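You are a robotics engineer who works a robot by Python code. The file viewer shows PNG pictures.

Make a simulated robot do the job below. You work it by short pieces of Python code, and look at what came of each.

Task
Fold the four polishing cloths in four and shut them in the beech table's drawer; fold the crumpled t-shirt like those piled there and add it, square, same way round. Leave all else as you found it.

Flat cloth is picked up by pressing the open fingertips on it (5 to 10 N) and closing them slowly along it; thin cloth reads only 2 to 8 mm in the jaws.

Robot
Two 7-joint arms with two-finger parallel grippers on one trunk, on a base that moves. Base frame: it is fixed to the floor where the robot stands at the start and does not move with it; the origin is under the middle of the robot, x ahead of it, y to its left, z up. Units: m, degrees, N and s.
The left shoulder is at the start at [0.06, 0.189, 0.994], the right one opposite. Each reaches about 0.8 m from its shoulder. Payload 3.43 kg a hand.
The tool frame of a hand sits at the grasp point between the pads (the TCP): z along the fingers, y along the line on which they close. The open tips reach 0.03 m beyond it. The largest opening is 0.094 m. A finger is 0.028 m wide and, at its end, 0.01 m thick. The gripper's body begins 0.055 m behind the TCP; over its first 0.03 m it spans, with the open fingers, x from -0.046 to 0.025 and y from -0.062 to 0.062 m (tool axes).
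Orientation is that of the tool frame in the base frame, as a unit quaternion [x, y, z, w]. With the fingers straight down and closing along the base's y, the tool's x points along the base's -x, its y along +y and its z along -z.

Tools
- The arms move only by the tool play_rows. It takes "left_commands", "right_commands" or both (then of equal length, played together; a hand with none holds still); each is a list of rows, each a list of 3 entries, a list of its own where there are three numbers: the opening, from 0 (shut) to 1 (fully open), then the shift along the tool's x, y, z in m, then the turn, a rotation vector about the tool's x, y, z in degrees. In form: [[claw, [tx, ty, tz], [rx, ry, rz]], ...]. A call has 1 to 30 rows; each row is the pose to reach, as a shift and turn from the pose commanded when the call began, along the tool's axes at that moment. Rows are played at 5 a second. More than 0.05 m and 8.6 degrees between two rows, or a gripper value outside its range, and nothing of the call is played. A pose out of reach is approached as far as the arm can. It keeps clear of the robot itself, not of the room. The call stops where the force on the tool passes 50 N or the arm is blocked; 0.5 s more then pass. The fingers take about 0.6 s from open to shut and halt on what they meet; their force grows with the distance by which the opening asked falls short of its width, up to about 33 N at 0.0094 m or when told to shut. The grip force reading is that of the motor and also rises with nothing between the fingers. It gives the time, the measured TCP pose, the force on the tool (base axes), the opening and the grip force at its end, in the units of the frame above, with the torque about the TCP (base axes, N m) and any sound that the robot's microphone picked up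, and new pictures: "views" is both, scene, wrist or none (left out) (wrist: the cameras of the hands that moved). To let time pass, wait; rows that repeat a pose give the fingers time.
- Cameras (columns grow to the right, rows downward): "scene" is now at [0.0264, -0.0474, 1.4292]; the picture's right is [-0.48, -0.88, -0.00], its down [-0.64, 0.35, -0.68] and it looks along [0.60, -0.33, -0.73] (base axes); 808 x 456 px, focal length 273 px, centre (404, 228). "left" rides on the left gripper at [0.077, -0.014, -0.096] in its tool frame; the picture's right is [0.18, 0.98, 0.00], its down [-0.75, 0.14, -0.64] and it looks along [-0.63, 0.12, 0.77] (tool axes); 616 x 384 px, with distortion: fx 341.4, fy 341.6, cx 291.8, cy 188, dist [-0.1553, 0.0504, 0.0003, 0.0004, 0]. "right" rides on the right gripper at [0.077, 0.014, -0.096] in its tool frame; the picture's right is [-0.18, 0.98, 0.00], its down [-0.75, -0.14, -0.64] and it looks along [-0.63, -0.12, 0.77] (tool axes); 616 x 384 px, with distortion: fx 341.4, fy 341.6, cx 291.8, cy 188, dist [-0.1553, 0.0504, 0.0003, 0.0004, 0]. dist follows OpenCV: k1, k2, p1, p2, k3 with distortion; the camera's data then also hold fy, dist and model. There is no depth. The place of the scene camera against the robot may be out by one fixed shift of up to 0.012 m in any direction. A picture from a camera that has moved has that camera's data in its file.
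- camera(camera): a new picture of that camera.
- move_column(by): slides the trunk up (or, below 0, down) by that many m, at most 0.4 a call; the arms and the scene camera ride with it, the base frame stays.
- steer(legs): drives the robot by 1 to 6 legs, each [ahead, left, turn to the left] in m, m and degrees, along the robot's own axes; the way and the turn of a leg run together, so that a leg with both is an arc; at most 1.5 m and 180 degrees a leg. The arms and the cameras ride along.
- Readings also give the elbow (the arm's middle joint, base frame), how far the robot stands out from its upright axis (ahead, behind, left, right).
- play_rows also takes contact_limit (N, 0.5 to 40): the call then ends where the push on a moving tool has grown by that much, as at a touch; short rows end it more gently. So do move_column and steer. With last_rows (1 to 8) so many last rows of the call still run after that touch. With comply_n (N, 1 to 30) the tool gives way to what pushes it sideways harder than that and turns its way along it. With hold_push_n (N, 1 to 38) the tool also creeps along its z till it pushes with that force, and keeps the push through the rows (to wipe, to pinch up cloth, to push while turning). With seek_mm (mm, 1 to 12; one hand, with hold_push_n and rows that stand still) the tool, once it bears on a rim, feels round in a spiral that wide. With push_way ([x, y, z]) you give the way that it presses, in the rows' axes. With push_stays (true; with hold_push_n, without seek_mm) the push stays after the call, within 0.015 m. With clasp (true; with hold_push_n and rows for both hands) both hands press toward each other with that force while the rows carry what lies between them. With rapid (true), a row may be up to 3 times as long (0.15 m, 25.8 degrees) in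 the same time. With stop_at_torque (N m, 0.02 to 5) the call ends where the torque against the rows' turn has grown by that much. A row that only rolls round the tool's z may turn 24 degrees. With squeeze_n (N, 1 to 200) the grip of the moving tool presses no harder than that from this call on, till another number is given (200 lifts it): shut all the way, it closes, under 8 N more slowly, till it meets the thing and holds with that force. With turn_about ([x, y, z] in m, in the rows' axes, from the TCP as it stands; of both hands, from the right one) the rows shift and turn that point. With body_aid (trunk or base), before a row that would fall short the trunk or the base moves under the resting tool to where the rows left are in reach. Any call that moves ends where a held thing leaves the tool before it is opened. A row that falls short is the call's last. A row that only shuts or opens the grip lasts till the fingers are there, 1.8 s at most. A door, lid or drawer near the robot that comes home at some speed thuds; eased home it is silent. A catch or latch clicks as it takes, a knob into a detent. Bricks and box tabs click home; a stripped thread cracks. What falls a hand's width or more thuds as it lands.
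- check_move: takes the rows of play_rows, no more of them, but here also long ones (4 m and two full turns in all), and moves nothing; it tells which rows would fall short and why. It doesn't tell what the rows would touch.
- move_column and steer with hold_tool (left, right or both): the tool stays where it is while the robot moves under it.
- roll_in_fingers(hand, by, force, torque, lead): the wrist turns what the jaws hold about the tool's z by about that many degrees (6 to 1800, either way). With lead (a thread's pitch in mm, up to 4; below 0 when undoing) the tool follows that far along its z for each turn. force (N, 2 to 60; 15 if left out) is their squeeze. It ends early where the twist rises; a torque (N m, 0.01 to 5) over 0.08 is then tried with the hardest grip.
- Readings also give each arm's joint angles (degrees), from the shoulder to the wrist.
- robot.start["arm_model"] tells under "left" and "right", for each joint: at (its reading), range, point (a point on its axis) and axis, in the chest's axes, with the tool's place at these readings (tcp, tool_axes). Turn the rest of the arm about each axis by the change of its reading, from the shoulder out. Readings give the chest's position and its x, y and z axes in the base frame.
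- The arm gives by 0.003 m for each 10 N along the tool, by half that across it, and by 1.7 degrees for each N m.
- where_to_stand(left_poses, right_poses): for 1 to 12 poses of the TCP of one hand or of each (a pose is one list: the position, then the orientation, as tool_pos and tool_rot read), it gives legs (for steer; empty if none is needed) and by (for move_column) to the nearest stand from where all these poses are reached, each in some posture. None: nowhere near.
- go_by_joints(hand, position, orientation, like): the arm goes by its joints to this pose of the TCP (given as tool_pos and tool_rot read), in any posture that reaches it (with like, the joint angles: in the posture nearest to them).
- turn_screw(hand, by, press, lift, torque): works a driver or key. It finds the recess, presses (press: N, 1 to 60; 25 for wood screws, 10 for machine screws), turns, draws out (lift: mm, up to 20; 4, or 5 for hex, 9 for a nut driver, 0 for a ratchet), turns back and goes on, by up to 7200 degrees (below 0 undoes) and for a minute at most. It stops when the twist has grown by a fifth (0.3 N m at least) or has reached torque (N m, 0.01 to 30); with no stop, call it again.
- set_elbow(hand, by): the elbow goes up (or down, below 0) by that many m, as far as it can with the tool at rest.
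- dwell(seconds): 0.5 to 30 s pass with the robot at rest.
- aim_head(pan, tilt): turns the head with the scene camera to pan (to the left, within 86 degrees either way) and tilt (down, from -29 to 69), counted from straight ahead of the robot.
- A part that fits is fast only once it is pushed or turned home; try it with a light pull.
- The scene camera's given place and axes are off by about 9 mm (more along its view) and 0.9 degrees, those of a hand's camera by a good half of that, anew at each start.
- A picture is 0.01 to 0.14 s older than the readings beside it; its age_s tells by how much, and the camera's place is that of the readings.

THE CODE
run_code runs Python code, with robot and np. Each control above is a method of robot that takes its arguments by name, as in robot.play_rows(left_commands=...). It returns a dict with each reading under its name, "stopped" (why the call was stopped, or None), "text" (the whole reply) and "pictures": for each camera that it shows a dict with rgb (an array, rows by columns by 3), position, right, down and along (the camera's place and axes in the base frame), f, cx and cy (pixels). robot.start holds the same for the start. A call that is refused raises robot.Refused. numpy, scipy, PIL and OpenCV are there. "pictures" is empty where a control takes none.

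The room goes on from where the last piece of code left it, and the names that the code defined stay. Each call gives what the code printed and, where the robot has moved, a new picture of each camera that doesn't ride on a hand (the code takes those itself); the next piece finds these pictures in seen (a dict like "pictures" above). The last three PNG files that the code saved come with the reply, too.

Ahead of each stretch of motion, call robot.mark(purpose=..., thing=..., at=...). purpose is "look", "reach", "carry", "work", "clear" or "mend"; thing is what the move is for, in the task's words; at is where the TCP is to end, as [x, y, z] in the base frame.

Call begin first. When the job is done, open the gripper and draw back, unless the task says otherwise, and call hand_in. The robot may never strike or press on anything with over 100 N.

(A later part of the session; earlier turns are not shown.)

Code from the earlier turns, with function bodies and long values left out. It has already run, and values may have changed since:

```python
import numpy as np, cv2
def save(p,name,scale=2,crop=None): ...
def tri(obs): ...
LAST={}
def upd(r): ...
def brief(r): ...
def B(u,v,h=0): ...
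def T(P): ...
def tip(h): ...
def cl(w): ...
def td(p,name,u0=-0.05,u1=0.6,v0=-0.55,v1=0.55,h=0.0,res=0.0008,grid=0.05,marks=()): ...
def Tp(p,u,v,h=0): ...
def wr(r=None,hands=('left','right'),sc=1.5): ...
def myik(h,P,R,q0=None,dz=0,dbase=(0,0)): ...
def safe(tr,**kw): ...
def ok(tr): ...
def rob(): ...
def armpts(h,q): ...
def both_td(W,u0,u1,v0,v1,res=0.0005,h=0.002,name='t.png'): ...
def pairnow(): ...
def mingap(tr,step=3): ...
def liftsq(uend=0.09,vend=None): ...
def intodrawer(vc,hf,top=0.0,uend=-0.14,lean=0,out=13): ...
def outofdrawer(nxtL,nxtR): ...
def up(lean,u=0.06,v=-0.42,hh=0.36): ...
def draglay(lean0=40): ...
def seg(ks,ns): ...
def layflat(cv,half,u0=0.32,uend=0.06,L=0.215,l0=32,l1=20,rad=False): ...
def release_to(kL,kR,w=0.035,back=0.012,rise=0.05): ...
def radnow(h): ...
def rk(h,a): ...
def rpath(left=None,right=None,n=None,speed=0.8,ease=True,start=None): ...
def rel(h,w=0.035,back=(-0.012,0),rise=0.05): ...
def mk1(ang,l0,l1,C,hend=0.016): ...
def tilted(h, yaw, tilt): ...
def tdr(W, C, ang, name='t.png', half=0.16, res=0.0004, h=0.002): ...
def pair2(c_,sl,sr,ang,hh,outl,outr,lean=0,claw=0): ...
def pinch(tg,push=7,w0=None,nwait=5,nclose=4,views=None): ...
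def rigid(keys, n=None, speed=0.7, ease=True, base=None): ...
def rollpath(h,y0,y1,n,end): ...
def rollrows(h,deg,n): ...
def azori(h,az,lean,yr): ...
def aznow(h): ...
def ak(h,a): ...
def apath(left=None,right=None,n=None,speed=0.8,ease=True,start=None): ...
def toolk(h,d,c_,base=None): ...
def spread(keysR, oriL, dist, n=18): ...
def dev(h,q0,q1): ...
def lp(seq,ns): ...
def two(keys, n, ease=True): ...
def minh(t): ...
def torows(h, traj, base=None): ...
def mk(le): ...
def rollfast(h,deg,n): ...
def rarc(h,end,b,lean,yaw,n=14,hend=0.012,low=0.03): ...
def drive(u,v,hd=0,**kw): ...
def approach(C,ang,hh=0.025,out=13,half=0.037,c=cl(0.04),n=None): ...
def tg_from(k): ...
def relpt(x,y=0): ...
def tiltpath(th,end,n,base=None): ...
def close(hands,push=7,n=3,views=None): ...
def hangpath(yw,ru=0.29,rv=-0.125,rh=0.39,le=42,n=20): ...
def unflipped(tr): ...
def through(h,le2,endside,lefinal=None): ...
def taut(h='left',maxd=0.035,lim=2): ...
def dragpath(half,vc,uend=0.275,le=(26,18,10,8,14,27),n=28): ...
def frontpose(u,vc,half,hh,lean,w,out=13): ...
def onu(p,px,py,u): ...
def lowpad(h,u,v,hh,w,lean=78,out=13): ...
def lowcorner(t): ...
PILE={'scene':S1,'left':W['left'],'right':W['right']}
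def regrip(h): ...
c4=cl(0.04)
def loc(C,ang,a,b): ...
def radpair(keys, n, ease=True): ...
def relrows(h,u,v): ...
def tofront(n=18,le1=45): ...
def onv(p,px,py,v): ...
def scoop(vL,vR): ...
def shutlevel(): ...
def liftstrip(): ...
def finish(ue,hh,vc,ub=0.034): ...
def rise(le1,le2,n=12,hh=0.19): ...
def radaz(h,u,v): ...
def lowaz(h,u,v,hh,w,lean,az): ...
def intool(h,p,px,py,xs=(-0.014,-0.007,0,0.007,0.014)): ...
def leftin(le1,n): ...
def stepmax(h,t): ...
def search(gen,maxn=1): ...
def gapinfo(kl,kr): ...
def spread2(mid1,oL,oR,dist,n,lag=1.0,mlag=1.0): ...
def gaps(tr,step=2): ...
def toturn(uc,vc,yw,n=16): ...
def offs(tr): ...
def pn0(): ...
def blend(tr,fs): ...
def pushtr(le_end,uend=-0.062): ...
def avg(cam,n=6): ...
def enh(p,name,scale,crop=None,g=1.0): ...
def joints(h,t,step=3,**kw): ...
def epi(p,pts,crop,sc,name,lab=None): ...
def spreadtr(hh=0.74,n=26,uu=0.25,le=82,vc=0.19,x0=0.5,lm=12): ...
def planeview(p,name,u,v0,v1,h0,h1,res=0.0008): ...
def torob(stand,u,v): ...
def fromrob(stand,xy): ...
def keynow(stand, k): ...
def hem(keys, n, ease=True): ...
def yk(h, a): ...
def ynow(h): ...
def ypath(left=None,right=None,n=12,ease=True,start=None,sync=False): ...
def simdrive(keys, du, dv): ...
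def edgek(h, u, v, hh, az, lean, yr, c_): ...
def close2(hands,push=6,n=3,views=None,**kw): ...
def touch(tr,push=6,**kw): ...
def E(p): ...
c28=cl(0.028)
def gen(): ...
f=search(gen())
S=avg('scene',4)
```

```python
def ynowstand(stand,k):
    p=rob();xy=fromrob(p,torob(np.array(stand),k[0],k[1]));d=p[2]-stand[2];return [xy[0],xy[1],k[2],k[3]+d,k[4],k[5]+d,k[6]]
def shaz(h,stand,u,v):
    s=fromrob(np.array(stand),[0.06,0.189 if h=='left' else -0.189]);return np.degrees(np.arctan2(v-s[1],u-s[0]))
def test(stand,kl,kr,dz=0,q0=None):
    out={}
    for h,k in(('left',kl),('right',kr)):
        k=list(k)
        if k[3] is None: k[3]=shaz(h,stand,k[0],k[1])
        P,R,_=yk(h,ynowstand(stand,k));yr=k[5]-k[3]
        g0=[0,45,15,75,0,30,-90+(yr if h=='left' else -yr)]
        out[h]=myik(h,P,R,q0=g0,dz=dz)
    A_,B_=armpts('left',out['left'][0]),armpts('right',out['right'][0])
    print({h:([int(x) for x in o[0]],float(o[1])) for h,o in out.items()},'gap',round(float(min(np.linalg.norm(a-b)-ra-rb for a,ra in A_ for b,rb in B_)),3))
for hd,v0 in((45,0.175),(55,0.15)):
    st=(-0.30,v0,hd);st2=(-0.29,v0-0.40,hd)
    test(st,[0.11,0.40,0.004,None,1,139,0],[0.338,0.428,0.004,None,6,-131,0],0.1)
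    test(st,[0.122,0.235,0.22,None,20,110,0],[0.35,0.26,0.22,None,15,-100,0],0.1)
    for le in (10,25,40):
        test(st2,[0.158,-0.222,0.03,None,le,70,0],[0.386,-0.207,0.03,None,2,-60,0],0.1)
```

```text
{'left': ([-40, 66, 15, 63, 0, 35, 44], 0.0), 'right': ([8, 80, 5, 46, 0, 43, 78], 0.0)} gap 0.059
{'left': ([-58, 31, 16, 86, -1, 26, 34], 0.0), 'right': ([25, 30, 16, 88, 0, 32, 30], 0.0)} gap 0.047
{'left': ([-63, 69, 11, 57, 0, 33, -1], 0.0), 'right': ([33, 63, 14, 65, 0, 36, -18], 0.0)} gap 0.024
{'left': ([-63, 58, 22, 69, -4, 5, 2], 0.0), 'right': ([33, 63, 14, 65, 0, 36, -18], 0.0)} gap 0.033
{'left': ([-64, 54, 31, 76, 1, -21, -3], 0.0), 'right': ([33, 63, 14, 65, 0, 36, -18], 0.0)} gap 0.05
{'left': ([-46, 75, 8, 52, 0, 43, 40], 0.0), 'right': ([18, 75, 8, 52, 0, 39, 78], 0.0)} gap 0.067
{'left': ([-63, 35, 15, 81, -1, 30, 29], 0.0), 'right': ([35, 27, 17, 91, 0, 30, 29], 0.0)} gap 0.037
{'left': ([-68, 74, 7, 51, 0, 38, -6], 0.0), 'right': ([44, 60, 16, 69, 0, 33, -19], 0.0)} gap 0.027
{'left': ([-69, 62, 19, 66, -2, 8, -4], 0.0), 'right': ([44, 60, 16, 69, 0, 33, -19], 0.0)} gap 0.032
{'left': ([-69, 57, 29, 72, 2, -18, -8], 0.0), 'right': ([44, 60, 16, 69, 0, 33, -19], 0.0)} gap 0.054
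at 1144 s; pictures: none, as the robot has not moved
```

```python
for hd,v0 in((45,0.125),(38,0.14)):
    st=(-0.29,v0,hd);st2=(-0.285,v0-0.41,hd)
    for le in (10,15): test(st,[0.11,0.40,0.004,None,1,139,0],[0.338,0.428,0.004,None,le,-131,0],0.1)
    for az in (None,-40): test(st,[0.122,0.245,0.22,az,22,110,0],[0.35,0.27,0.22,None,15,-100,0],0.1)
    for az,le in ((None,10),(-45,12),(-60,15)):
        test(st2,[0.158,-0.222,0.03,az,le,70,0],[0.386,-0.207,0.03,None,2,-60,0],0.1)
```

```text
{'left': ([-34, 66, 15, 64, 0, 34, 38], 0.0), 'right': ([4, 84, 3, 42, 0, 42, 82], 0.0)} gap 0.071
{'left': ([-34, 66, 15, 64, 0, 34, 38], 0.0), 'right': ([4, 77, 8, 50, 0, 30, 82], 0.0)} gap 0.075
{'left': ([-52, 26, 19, 93, -1, 20, 28], 0.0), 'right': ([18, 33, 14, 84, 0, 34, 37], 0.0)} gap 0.072
{'left': ([-46, 25, 25, 84, 27, 31, -1], 0.0), 'right': ([18, 33, 14, 84, 0, 34, 37], 0.0)} gap 0.078
{'left': ([-58, 64, 15, 63, 0, 29, -7], 0.0), 'right': ([26, 65, 13, 62, 0, 38, -11], 0.0)} gap 0.034
{'left': ([-55, 63, 17, 61, 14, 30, -22], 0.0), 'right': ([26, 65, 13, 62, 0, 38, -11], 0.0)} gap 0.05
{'left': ([-52, 62, 20, 58, 22, 33, -31], 0.0), 'right': ([26, 65, 13, 62, 0, 38, -11], 0.0)} gap 0.068
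{'left': ([-29, 60, 19, 71, 0, 29, 40], 0.0), 'right': ([-3, 91, -2, 34, 0, 47, 82], 0.0)} gap 0.062
{'left': ([-29, 60, 19, 71, 0, 29, 40], 0.0), 'right': ([-3, 82, 5, 44, 0, 34, 82], 0.0)} gap 0.067
{'left': ([-48, 23, 20, 97, -1, 18, 31], 0.0), 'right': ([11, 36, 13, 80, 0, 36, 37], 0.0)} gap 0.076
{'left': ([-42, 20, 29, 88, 28, 28, 1], 0.0), 'right': ([11, 36, 13, 80, 0, 36, 37], 0.0)} gap 0.081
{'left': ([-54, 60, 17, 67, 0, 25, -4], 0.0), 'right': ([19, 69, 10, 58, 0, 41, -11], 0.0)} gap 0.032
{'left': ([-51, 59, 20, 65, 15, 26, -20], 0.0), 'right': ([19, 69, 10, 58, 0, 41, -11], 0.0)} gap 0.049
{'left': ([-49, 57, 26, 61, 24, 29, -30], 0.0), 'right': ([19, 69, 10, 58, 0, 41, -11], 0.0)} gap 0.063
at 1144 s; pictures: none, as the robot has not moved
```

```python
import inspect
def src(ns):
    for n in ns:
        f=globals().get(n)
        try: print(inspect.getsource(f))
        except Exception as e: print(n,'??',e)
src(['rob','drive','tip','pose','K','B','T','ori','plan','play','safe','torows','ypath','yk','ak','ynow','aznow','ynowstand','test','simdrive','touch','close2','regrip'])
```

```text
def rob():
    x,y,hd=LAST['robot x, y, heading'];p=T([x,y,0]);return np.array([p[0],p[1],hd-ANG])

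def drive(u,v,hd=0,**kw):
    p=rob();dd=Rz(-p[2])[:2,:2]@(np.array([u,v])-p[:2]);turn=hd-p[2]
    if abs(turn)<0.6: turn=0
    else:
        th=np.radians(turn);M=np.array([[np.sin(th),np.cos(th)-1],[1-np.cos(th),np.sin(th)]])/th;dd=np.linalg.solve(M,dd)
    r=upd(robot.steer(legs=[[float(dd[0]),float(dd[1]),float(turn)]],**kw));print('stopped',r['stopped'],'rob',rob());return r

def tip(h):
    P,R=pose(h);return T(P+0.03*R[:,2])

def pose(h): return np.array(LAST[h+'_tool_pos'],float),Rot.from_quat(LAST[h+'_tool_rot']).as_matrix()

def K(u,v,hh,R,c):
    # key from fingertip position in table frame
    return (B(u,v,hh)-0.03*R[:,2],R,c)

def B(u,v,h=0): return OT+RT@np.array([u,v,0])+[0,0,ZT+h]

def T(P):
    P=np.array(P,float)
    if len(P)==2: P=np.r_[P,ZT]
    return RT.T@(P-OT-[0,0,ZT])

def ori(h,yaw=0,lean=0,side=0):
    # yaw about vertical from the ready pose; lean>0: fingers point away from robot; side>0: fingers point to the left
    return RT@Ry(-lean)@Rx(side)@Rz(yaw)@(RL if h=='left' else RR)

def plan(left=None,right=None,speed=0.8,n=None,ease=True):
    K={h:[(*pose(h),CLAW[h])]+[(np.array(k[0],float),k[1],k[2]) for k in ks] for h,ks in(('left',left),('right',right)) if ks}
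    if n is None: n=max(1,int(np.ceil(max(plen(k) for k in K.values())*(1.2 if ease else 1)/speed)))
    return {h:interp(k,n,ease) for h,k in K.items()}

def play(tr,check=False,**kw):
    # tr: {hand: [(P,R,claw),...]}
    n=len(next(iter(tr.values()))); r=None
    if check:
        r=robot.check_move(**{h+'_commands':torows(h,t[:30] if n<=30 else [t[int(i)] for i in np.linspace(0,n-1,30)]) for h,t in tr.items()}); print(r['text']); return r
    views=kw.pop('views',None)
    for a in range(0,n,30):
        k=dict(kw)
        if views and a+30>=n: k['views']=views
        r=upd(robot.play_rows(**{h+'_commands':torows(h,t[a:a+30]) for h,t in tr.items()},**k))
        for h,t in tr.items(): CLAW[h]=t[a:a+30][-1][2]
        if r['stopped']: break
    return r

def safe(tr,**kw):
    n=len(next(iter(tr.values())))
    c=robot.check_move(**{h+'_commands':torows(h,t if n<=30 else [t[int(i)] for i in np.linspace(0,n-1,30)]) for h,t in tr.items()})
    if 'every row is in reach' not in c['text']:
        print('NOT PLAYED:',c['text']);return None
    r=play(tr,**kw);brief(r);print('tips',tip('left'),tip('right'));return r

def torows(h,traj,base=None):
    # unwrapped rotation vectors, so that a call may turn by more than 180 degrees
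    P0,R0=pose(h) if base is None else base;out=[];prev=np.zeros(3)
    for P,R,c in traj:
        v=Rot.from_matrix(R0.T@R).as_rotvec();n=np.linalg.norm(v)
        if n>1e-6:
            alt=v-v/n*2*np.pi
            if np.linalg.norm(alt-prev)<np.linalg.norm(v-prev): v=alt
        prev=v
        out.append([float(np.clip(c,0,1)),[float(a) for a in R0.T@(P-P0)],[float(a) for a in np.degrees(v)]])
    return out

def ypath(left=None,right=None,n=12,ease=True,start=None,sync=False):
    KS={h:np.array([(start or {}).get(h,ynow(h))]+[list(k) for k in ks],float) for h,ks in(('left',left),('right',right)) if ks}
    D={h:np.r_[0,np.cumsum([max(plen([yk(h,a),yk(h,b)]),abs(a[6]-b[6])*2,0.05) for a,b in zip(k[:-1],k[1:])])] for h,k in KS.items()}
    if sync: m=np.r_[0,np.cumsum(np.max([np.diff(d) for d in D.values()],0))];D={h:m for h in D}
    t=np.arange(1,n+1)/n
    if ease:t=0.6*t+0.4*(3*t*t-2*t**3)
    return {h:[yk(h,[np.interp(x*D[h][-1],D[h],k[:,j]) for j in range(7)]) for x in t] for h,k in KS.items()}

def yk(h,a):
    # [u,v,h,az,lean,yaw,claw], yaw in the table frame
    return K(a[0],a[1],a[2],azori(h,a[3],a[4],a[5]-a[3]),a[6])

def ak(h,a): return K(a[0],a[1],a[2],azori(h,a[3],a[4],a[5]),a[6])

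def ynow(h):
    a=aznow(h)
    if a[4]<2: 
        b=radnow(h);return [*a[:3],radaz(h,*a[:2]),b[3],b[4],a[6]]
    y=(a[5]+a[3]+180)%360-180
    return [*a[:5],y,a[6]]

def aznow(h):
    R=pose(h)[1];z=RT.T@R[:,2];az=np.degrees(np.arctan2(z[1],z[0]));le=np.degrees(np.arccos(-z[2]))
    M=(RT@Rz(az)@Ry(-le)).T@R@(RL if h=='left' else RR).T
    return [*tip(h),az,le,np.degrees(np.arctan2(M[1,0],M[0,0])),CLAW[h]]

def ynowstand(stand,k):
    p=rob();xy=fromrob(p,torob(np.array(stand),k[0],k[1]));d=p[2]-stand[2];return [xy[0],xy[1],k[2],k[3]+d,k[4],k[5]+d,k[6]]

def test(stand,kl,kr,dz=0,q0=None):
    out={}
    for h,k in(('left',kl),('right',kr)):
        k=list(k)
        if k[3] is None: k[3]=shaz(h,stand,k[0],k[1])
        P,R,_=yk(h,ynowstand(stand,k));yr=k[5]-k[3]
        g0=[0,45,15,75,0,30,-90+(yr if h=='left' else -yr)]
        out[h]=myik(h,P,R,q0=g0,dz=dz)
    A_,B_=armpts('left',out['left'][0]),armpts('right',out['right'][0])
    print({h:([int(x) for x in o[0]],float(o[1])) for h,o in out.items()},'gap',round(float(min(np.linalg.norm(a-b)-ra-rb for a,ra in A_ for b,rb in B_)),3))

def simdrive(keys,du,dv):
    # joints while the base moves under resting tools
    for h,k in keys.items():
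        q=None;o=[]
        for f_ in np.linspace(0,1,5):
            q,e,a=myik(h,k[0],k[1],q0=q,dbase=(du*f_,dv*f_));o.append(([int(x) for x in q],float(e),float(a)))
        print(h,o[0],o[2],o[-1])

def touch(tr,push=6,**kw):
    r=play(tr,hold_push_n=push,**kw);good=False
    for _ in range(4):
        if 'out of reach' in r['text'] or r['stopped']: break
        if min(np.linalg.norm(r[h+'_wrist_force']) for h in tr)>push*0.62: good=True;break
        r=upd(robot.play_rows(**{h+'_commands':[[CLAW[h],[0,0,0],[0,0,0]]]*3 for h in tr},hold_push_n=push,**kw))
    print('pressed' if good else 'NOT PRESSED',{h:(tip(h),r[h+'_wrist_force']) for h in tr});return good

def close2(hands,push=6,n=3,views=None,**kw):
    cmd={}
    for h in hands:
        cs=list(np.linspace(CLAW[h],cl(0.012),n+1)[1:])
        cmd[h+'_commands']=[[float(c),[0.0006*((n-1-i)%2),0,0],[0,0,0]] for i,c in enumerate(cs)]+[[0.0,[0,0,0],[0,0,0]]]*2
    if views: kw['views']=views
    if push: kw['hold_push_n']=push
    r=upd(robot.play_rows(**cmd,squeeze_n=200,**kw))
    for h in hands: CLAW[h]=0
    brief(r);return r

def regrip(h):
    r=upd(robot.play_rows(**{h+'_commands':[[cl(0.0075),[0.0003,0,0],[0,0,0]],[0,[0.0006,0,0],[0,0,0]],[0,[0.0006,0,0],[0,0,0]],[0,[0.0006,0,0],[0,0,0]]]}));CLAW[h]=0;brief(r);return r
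at 1144 s; pictures: none, as the robot has not moved
```

```python
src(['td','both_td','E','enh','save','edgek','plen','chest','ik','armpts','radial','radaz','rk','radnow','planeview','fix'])
print(rob(),tip('left'),tip('right'));print(LAST.keys())
```

```text
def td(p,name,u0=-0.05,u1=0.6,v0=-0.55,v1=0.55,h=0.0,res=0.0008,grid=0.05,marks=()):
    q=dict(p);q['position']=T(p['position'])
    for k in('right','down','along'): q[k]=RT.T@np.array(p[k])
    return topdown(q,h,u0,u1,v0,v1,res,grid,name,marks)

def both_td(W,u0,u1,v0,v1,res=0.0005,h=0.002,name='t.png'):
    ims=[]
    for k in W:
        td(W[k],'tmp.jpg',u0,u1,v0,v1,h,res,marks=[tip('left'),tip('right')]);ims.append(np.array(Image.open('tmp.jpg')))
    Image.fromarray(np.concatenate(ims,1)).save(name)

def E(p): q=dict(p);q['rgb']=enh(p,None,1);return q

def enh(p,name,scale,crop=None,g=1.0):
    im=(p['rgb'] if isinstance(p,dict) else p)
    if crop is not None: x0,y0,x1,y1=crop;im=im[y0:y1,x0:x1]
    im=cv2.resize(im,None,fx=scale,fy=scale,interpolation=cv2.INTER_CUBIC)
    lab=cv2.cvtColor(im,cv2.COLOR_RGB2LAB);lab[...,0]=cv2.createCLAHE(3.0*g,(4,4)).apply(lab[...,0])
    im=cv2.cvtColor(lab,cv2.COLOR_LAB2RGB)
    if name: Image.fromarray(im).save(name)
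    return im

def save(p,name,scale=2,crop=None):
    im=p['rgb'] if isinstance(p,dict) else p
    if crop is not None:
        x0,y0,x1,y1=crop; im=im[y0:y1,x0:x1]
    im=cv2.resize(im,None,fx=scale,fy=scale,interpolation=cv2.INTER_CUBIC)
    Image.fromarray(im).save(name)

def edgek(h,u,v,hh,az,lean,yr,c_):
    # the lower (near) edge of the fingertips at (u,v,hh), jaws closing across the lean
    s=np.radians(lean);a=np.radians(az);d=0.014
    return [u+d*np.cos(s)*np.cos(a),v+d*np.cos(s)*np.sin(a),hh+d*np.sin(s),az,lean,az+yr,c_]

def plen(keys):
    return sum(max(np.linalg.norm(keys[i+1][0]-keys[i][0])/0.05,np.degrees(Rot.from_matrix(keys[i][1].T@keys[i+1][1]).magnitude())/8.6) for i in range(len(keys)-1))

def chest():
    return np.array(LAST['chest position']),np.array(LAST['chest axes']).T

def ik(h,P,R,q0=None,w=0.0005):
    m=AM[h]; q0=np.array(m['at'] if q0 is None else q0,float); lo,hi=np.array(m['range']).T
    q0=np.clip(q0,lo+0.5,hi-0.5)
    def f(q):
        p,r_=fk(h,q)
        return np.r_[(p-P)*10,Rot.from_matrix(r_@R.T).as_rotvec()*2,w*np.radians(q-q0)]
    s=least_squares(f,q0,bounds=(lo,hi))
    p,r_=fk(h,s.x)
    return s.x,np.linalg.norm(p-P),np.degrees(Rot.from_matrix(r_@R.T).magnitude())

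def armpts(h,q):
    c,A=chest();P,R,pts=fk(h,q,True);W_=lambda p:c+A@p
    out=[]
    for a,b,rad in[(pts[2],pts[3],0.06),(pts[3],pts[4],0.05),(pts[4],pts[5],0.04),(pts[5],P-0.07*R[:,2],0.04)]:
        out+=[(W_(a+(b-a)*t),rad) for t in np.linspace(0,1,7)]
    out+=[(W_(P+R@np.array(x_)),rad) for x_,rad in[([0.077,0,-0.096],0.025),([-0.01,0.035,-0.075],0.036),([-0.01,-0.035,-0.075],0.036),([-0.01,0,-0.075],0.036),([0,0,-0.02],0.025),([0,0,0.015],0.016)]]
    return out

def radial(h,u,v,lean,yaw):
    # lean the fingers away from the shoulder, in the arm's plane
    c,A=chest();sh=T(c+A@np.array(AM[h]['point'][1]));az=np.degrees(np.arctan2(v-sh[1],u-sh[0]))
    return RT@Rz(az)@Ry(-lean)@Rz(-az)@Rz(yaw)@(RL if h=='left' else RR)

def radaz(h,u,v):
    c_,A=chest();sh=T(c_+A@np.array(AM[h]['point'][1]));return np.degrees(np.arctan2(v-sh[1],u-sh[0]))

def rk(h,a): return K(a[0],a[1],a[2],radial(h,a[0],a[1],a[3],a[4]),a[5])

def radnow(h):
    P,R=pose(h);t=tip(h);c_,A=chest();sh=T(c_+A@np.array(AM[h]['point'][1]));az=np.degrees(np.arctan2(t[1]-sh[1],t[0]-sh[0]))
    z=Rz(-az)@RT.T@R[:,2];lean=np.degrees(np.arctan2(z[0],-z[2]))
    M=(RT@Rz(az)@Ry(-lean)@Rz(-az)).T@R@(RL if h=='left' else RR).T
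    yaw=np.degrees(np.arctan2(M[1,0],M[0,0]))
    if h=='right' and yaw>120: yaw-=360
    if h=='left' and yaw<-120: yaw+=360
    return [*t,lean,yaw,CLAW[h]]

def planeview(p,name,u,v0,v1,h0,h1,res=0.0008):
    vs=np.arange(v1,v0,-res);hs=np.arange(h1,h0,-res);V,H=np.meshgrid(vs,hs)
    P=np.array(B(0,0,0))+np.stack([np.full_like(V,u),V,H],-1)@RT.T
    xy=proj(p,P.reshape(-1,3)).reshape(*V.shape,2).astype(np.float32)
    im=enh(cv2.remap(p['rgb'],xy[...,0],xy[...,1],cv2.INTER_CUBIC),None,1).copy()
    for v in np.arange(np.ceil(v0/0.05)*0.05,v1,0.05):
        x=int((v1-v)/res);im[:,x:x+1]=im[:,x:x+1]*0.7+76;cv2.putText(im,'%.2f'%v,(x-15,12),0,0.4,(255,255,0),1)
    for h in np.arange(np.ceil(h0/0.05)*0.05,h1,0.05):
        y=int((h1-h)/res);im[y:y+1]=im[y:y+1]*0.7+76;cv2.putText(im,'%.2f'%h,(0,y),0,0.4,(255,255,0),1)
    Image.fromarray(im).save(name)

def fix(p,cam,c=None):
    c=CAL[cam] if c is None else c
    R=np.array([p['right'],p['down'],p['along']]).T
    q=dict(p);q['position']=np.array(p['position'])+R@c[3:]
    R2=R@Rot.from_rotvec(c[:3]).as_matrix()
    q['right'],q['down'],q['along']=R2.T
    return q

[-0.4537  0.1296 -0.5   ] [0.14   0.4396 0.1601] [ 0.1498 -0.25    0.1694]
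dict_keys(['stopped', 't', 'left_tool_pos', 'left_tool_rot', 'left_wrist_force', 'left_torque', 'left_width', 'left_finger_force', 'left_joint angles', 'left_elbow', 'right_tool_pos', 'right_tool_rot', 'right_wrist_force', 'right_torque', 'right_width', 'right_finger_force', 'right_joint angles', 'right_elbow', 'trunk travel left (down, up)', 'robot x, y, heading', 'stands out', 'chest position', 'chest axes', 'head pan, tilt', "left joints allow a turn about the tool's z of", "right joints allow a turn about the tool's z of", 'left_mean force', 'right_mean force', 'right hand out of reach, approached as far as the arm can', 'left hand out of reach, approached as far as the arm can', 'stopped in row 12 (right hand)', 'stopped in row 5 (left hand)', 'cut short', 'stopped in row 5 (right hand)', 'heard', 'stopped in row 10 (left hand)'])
at 1144 s; pictures: none, as the robot has not moved
```

```python
S=avg('scene');save(E(S),'s.png',2)
td(E(S),'t.png',-0.05,0.7,-0.8,0.6,0.003,0.001)
brief({**LAST,'text':''})
print(ynow('left'),ynow('right'))
print(list(PILE.keys()) if isinstance(PILE,dict) else type(PILE))
```

```text
t=1143.6 stop=None 
 left p=[0.8196 0.3936 0.9912] F=[0.2, -0.4, 0.2] w=0.0393 g=0.1 q=[13.7, 35.7, 10.5, 74.4, 0.2, 45.1, -101.1]
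 right p=[ 0.768  -0.2894  0.9999] F=[-0.3, 0.6, 0.4] w=0.0380 g=0.0 q=[19.0, 36.8, 13.3, 66.8, 0.2, 44.9, -109.2] 
 base [0.2084, 0.1375, -5.5] chest [0.2158, 0.1346, 1.0853] out [0.63, 0.26, 0.41, 0.46] 
[np.float64(0.13996854686139973), np.float64(0.43956857904957564), np.float64(0.1600981075911118), np.float64(12.666965957627312), np.float64(14.054993068147763), np.float64(2.3886786854618265), np.float64(0.4108108108108108)] [np.float64(0.1497887613071912), np.float64(-0.24996556941551537), np.float64(0.1693825520338457), np.float64(-19.038388549789506), np.float64(18.087848644011537), np.float64(-0.3355325608926307), np.float64(0.4108108108108108)]
['scene', 'left', 'right']
at 1144 s; pictures: s.png, t.png
```

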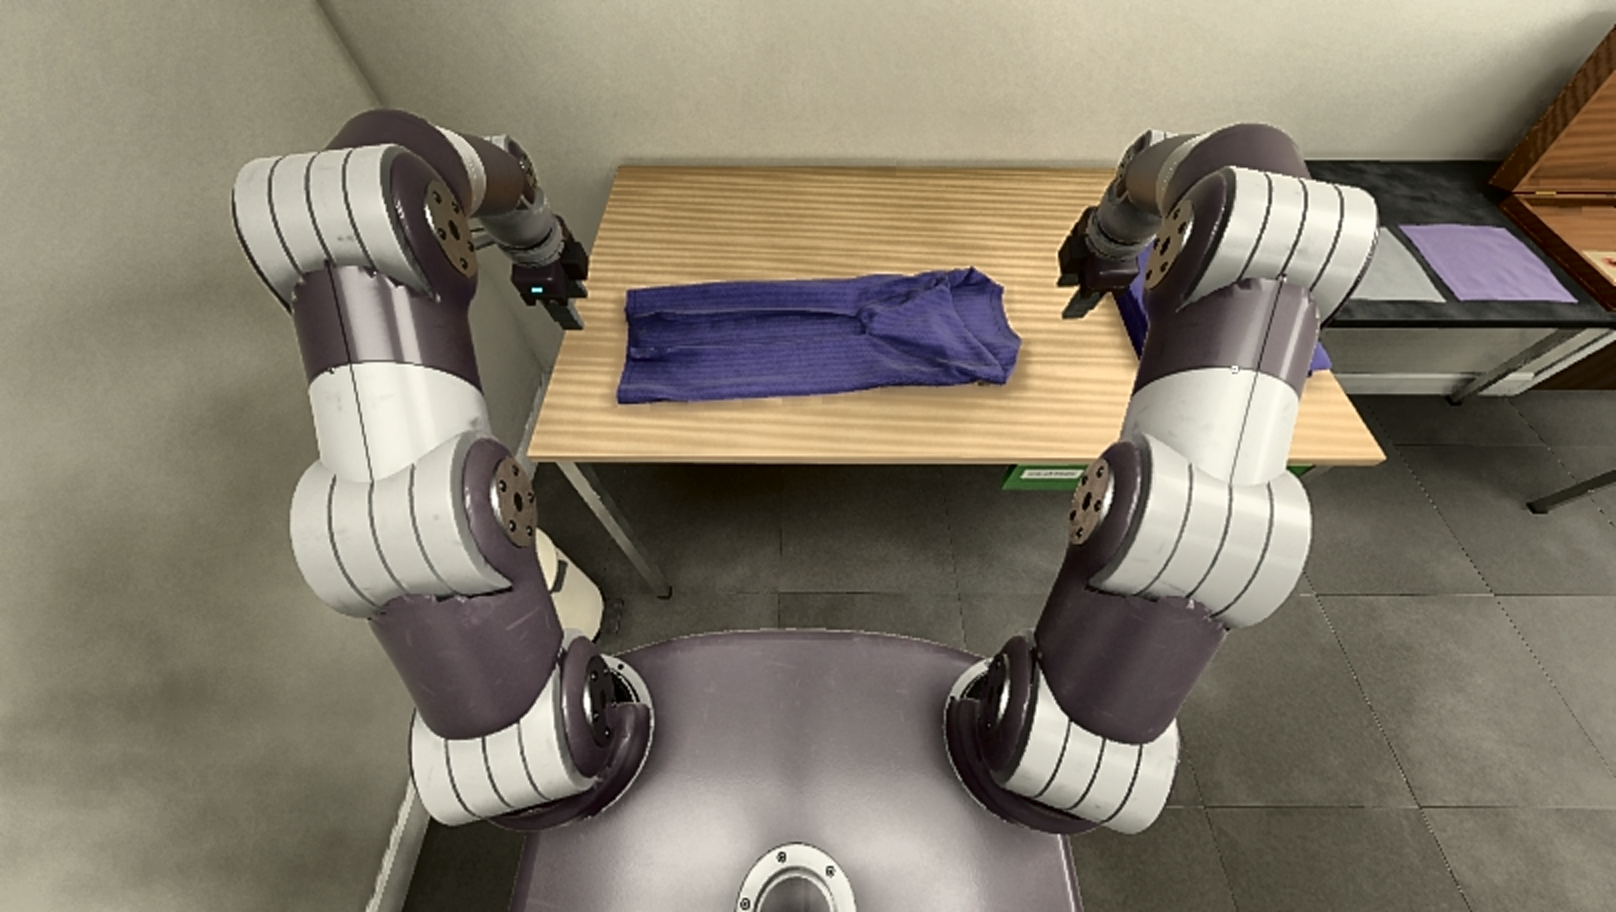

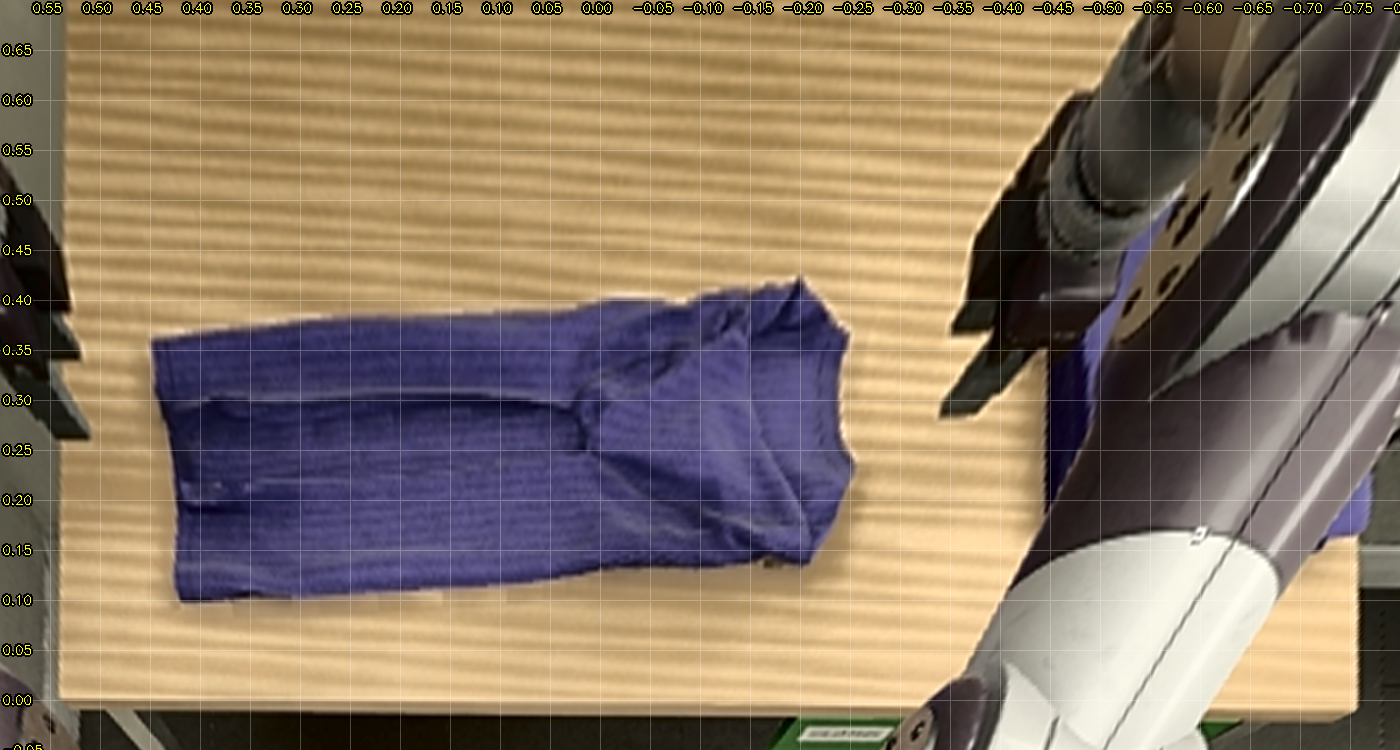

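```python
save(E(PILE['scene']),'s.png',2)
ims=[E(PILE[h])['rgb'] for h in('left','right')]
save(np.concatenate(ims,1),'w.png',1.5)
td(E(PILE['scene']),'t.png',0.0,0.6,-0.85,-0.3,0.04,0.0006)
```

```text
at 1144 s; pictures: s.png, w.png, t.png
```

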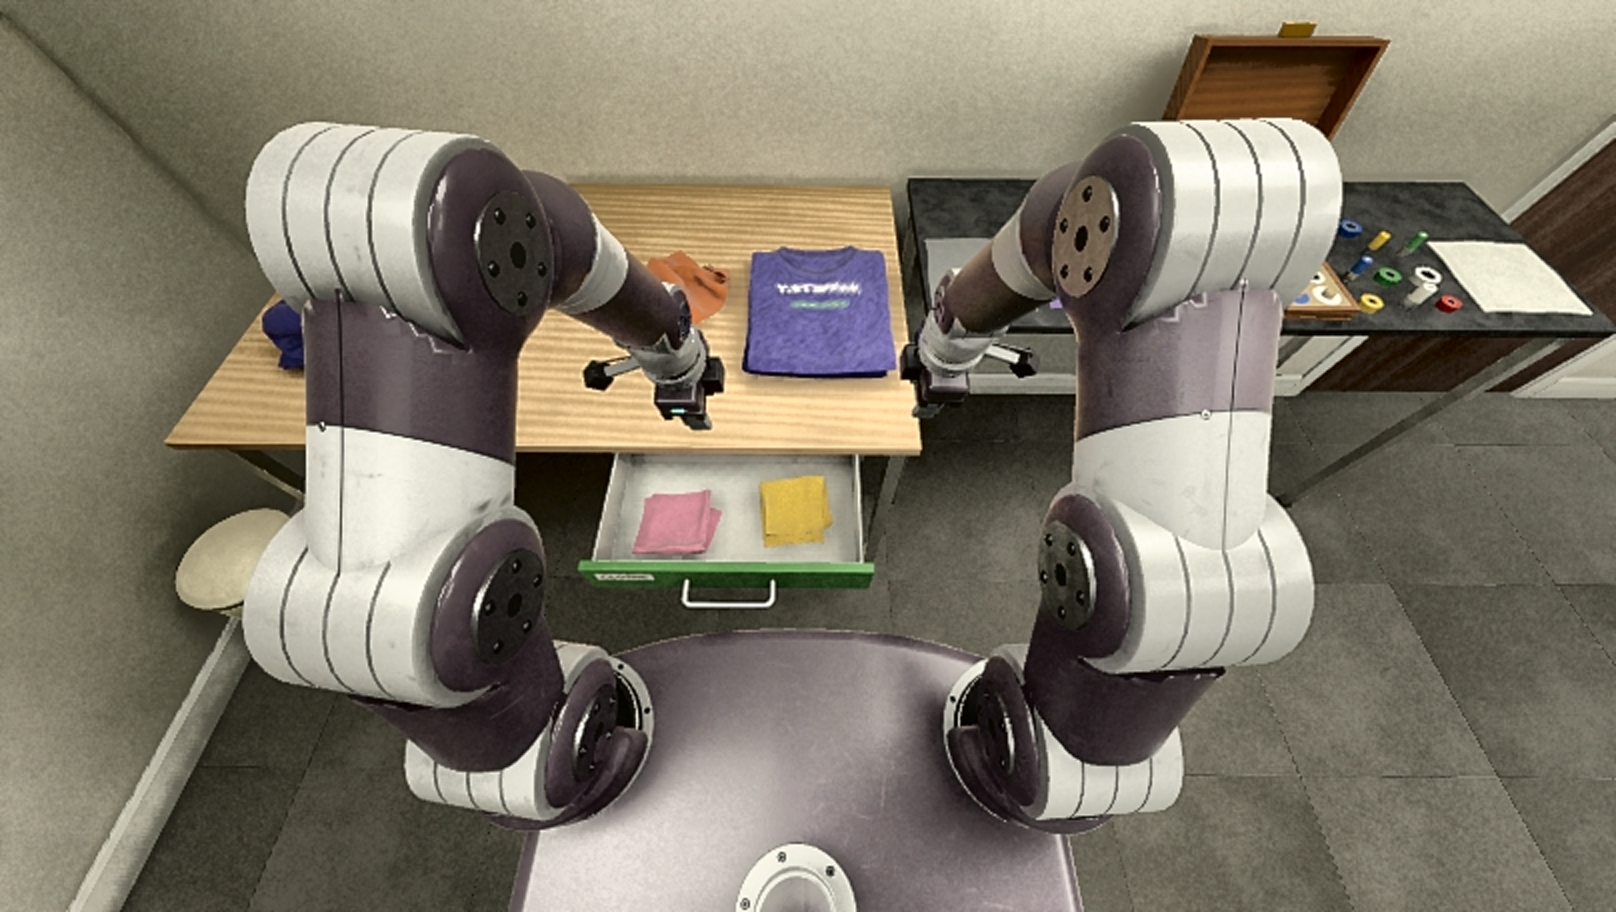

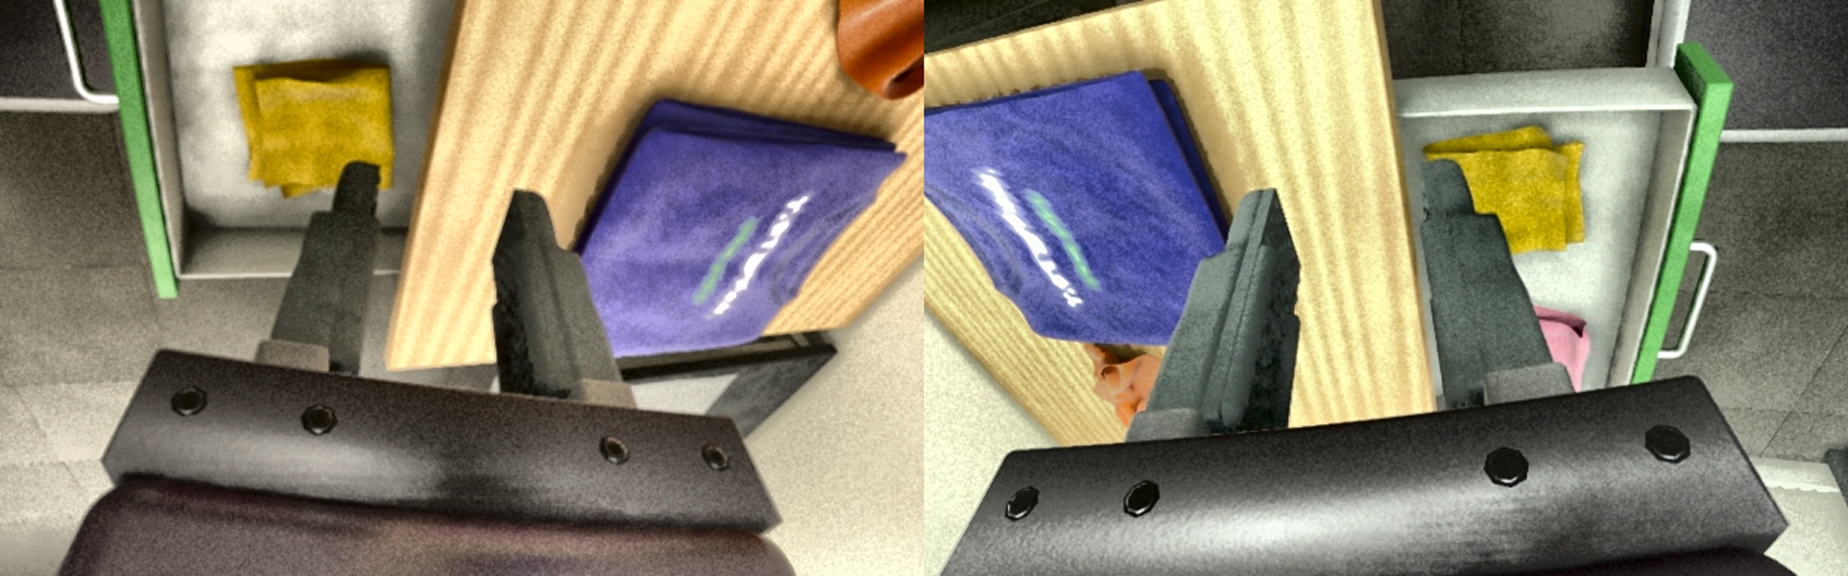

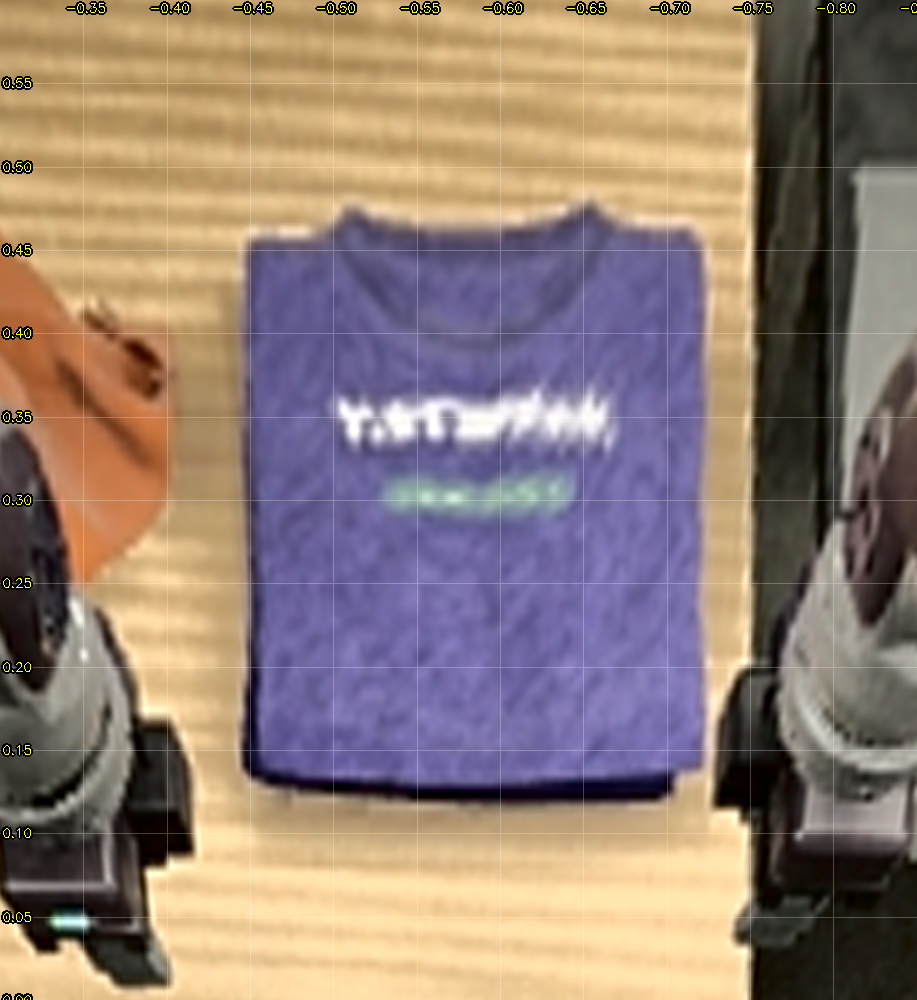

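```python
c45=cl(0.045)
for dz in (0,0.05,0.1):
    print('dz',dz)
    st=(-0.29,0.125,45)
    test(st,[0.110,0.400,0.09,None,1,139,c45],[0.338,0.428,0.09,None,12,-131,c45],dz)
    test(st,[0.110,0.400,0.0,None,1,139,c45],[0.338,0.428,0.0,None,12,-131,c45],dz)
    test(st,[0.122,0.245,0.22,-40,22,110,0],[0.35,0.27,0.22,None,15,-100,0],dz)
    st=(-0.29,-0.285,45)
    test(st,[0.158,-0.222,0.03,-60,15,70,0],[0.386,-0.207,0.03,None,2,-60,0],dz)
```

```text
dz 0
{'left': ([-34, 43, 11, 74, 0, 51, 38], 0.0), 'right': ([4, 57, 5, 57, 0, 50, 82], 0.0)} gap 0.063
{'left': ([-34, 52, 14, 72, 0, 41, 38], 0.0), 'right': ([4, 65, 7, 54, 0, 41, 82], 0.0)} gap 0.076
{'left': ([-46, 22, 13, 85, 20, 45, 8], 0.0), 'right': ([18, 28, 8, 80, 0, 49, 37], 0.0)} gap 0.081
{'left': ([-52, 51, 16, 65, 19, 40, -26], 0.0), 'right': ([27, 54, 11, 67, 0, 47, -12], 0.0)} gap 0.069
dz 0.05
{'left': ([-34, 48, 13, 73, 0, 45, 38], 0.0), 'right': ([4, 61, 6, 56, 0, 45, 82], 0.0)} gap 0.072
{'left': ([-34, 59, 15, 68, 0, 37, 38], 0.0), 'right': ([4, 72, 7, 51, 0, 38, 82], 0.0)} gap 0.076
{'left': ([-46, 23, 18, 86, 23, 38, 4], 0.0), 'right': ([18, 30, 11, 83, 0, 41, 37], 0.0)} gap 0.08
{'left': ([-52, 57, 18, 62, 20, 36, -28], 0.0), 'right': ([27, 59, 12, 64, 0, 43, -12], 0.0)} gap 0.069
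dz 0.1
{'left': ([-34, 53, 15, 71, 0, 40, 38], 0.0), 'right': ([4, 67, 7, 54, 0, 41, 82], 0.0)} gap 0.074
{'left': ([-34, 66, 15, 64, 0, 34, 38], 0.0), 'right': ([4, 81, 5, 45, 0, 37, 82], 0.0)} gap 0.074
{'left': ([-46, 25, 25, 84, 27, 31, -1], 0.0), 'right': ([18, 33, 14, 84, 0, 34, 37], 0.0)} gap 0.078
{'left': ([-52, 64, 19, 56, 22, 34, -30], 0.0), 'right': ([27, 66, 12, 60, 0, 39, -12], 0.0)} gap 0.071
at 1144 s; pictures: none, as the robot has not moved
```

```python
robot.mark(purpose='reach',thing="t-shirt hem corners",at=list(map(float,B(0.11,0.40,0.12))))
r=upd(robot.move_column(by=0.10));brief(r)
st=(-0.29,0.125,45)
kl=[0.110,0.400,0.11,shaz('left',st,0.11,0.40),4,139,c45];kr=[0.338,0.428,0.11,shaz('right',st,0.338,0.428),14,-131,c45]
kl0,kr0=ynowstand(st,kl),ynowstand(st,kr);print(np.round(kl0,3),np.round(kr0,3))
tr=ypath([kl0],[kr0],n=26)
print([stepmax(h,t) for h,t in tr.items()],ok(tr));print(gaps(tr,3))
```

```text
t=1145.3 stop=None 
 left p=[0.8204 0.3938 1.0907] F=[0.3, -0.8, 0.0] w=0.0393 g=0.0 q=[13.8, 35.9, 10.3, 74.5, 0.3, 45.1, -101.2]
 right p=[ 0.7689 -0.2888  1.0989] F=[0.0, 0.4, 0.4] w=0.0380 g=0.0 q=[18.9, 37.2, 12.7, 67.3, 0.2, 44.6, -109.1] 
 base [0.2084, 0.1375, -5.5] chest [0.2162, 0.1347, 1.1857] out [0.63, 0.26, 0.41, 0.46]
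[  0.023   0.037   0.11  -34.113   4.     93.5     0.465] [   0.203   -0.106    0.11    -4.402   14.    -176.5      0.465]
[np.float64(0.49633862854914135), np.float64(0.948534459445944)] (True, 'every row is in reach')
([0.31, 0.301, 0.291, 0.28, 0.262, 0.218, 0.127, 0.081, 0.076], array([-33.,  46.,  18.,  75.,  -0.,  36.,  35.]), array([ 4., 59., 13., 55.,  0., 38., 77.]))
at 1145 s; pictures: scene
```

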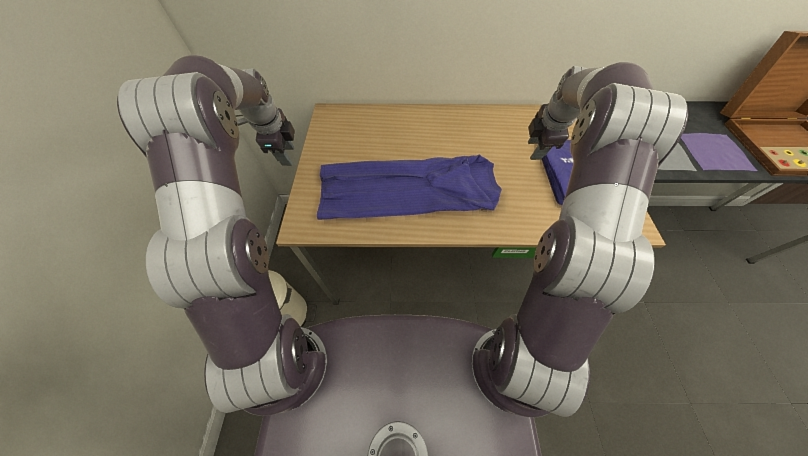

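```python
r=safe(tr)
r=drive(-0.29,0.125,45);brief(r);print(tip('left'),tip('right'))
S=avg('scene');W={h:avg(h,4) for h in('left','right')}
save(np.concatenate([enh(W[h],None,1) for h in W],1),'w.png',1.5)
both_td({h:E(W[h]) for h in W},0.0,0.48,0.25,0.55,0.0006,0.004)
```

```text
t=1151.8 stop=None 
 left p=[0.6718 0.0059 0.942 ] F=[0.4, -0.5, 0.2] w=0.0422 g=0.0 q=[-34.0, 46.4, 18.4, 75.0, -0.2, 36.0, 38.0]
 right p=[ 0.834  -0.1522  0.9431] F=[-0.4, 0.5, 0.4] w=0.0442 g=0.0 q=[3.8, 58.9, 14.0, 54.9, 0.3, 37.9, 81.9] 
 base [0.2084, 0.1375, -5.5] chest [0.2159, 0.1337, 1.1858] out [0.68, 0.26, 0.28, 0.27] left joints allow a turn about the tool's z of: [210.0, -130.0] right joints allow a turn about the tool's z of: [90.0, -250.0]
tips [0.0212 0.0377 0.1101] [ 0.2021 -0.1049  0.112 ]
stopped None rob [-0.2844  0.124  45.1   ]
t=1154.4 stop=None 
 left p=[0.7881 0.3531 0.9427] F=[0.6, 0.0, 0.1] w=0.0422 g=0.0 q=[-34.0, 46.3, 18.4, 75.0, -0.2, 36.0, 38.0]
 right p=[1.0143 0.3581 0.9435] F=[-0.7, 0.3, 0.6] w=0.0442 g=0.1 q=[3.8, 58.7, 14.1, 55.1, 0.3, 37.7, 81.9] 
 base [0.3766, 0.1172, 40.1] chest [0.3777, 0.1176, 1.1858] out [0.68, 0.26, 0.28, 0.27]
[0.1071 0.3954 0.1108] [0.3354 0.4246 0.1124]
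at 1154 s; pictures: scene, w.png, t.png
```

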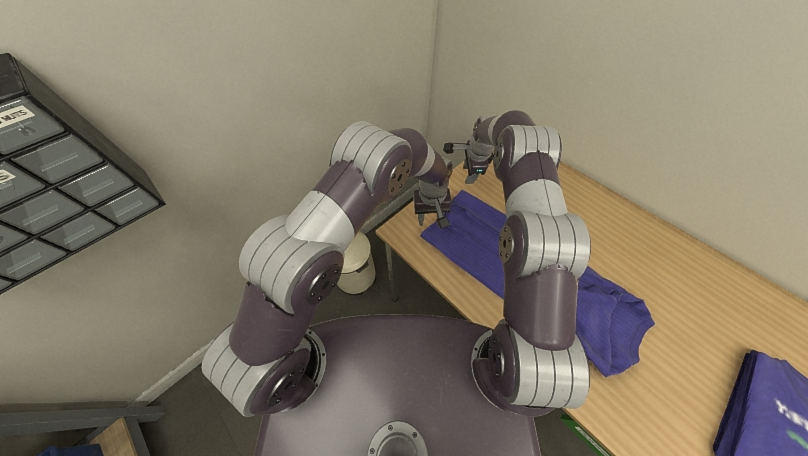

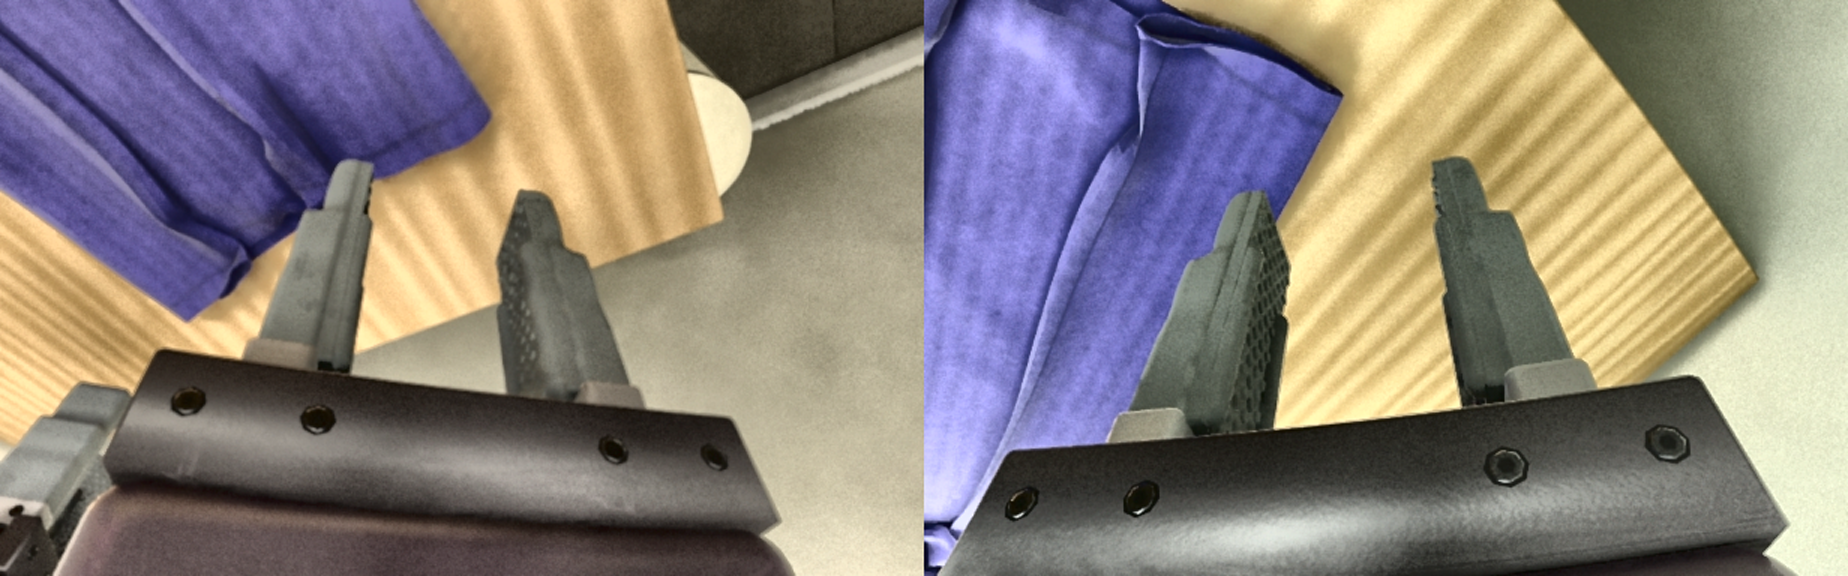

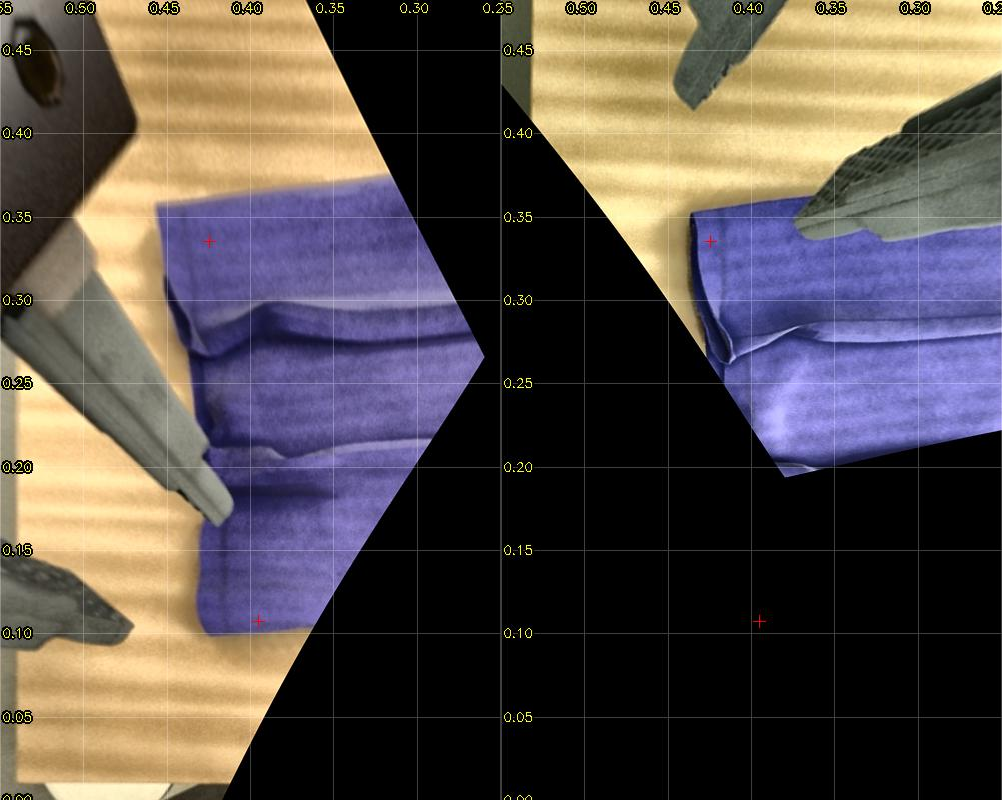

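```python
X,e=tri([(W['left'],125.3,214),(W['right'],278.7,64)]);print(T(X),e)
save(E(S),'s.png',6,(400,170,520,270))
for h_ in(0,0.005,0.01): print(h_,Tp(W['left'],327,76,h_),Tp(W['right'],278.7,64,h_))
print('table corner',Tp(W['left'],722/1.5,217/1.5,0),Tp(W['right'],(1758-924)/1.5,278/1.5,0))
```

```text
[0.3413 0.4435 0.0203] [array([-7.5, -0.4]), array([ -0.8, -11.6])]
0 [0.0998 0.4265 0.    ] [0.3541 0.435  0.    ]
0.005 [0.099  0.4244 0.005 ] [0.3522 0.4357 0.005 ]
0.01 [0.0981 0.4223 0.01  ] [0.3503 0.4363 0.01  ]
table corner [0.0104 0.5422 0.    ] [0.7687 0.5292 0.    ]
at 1154 s; pictures: s.png
```

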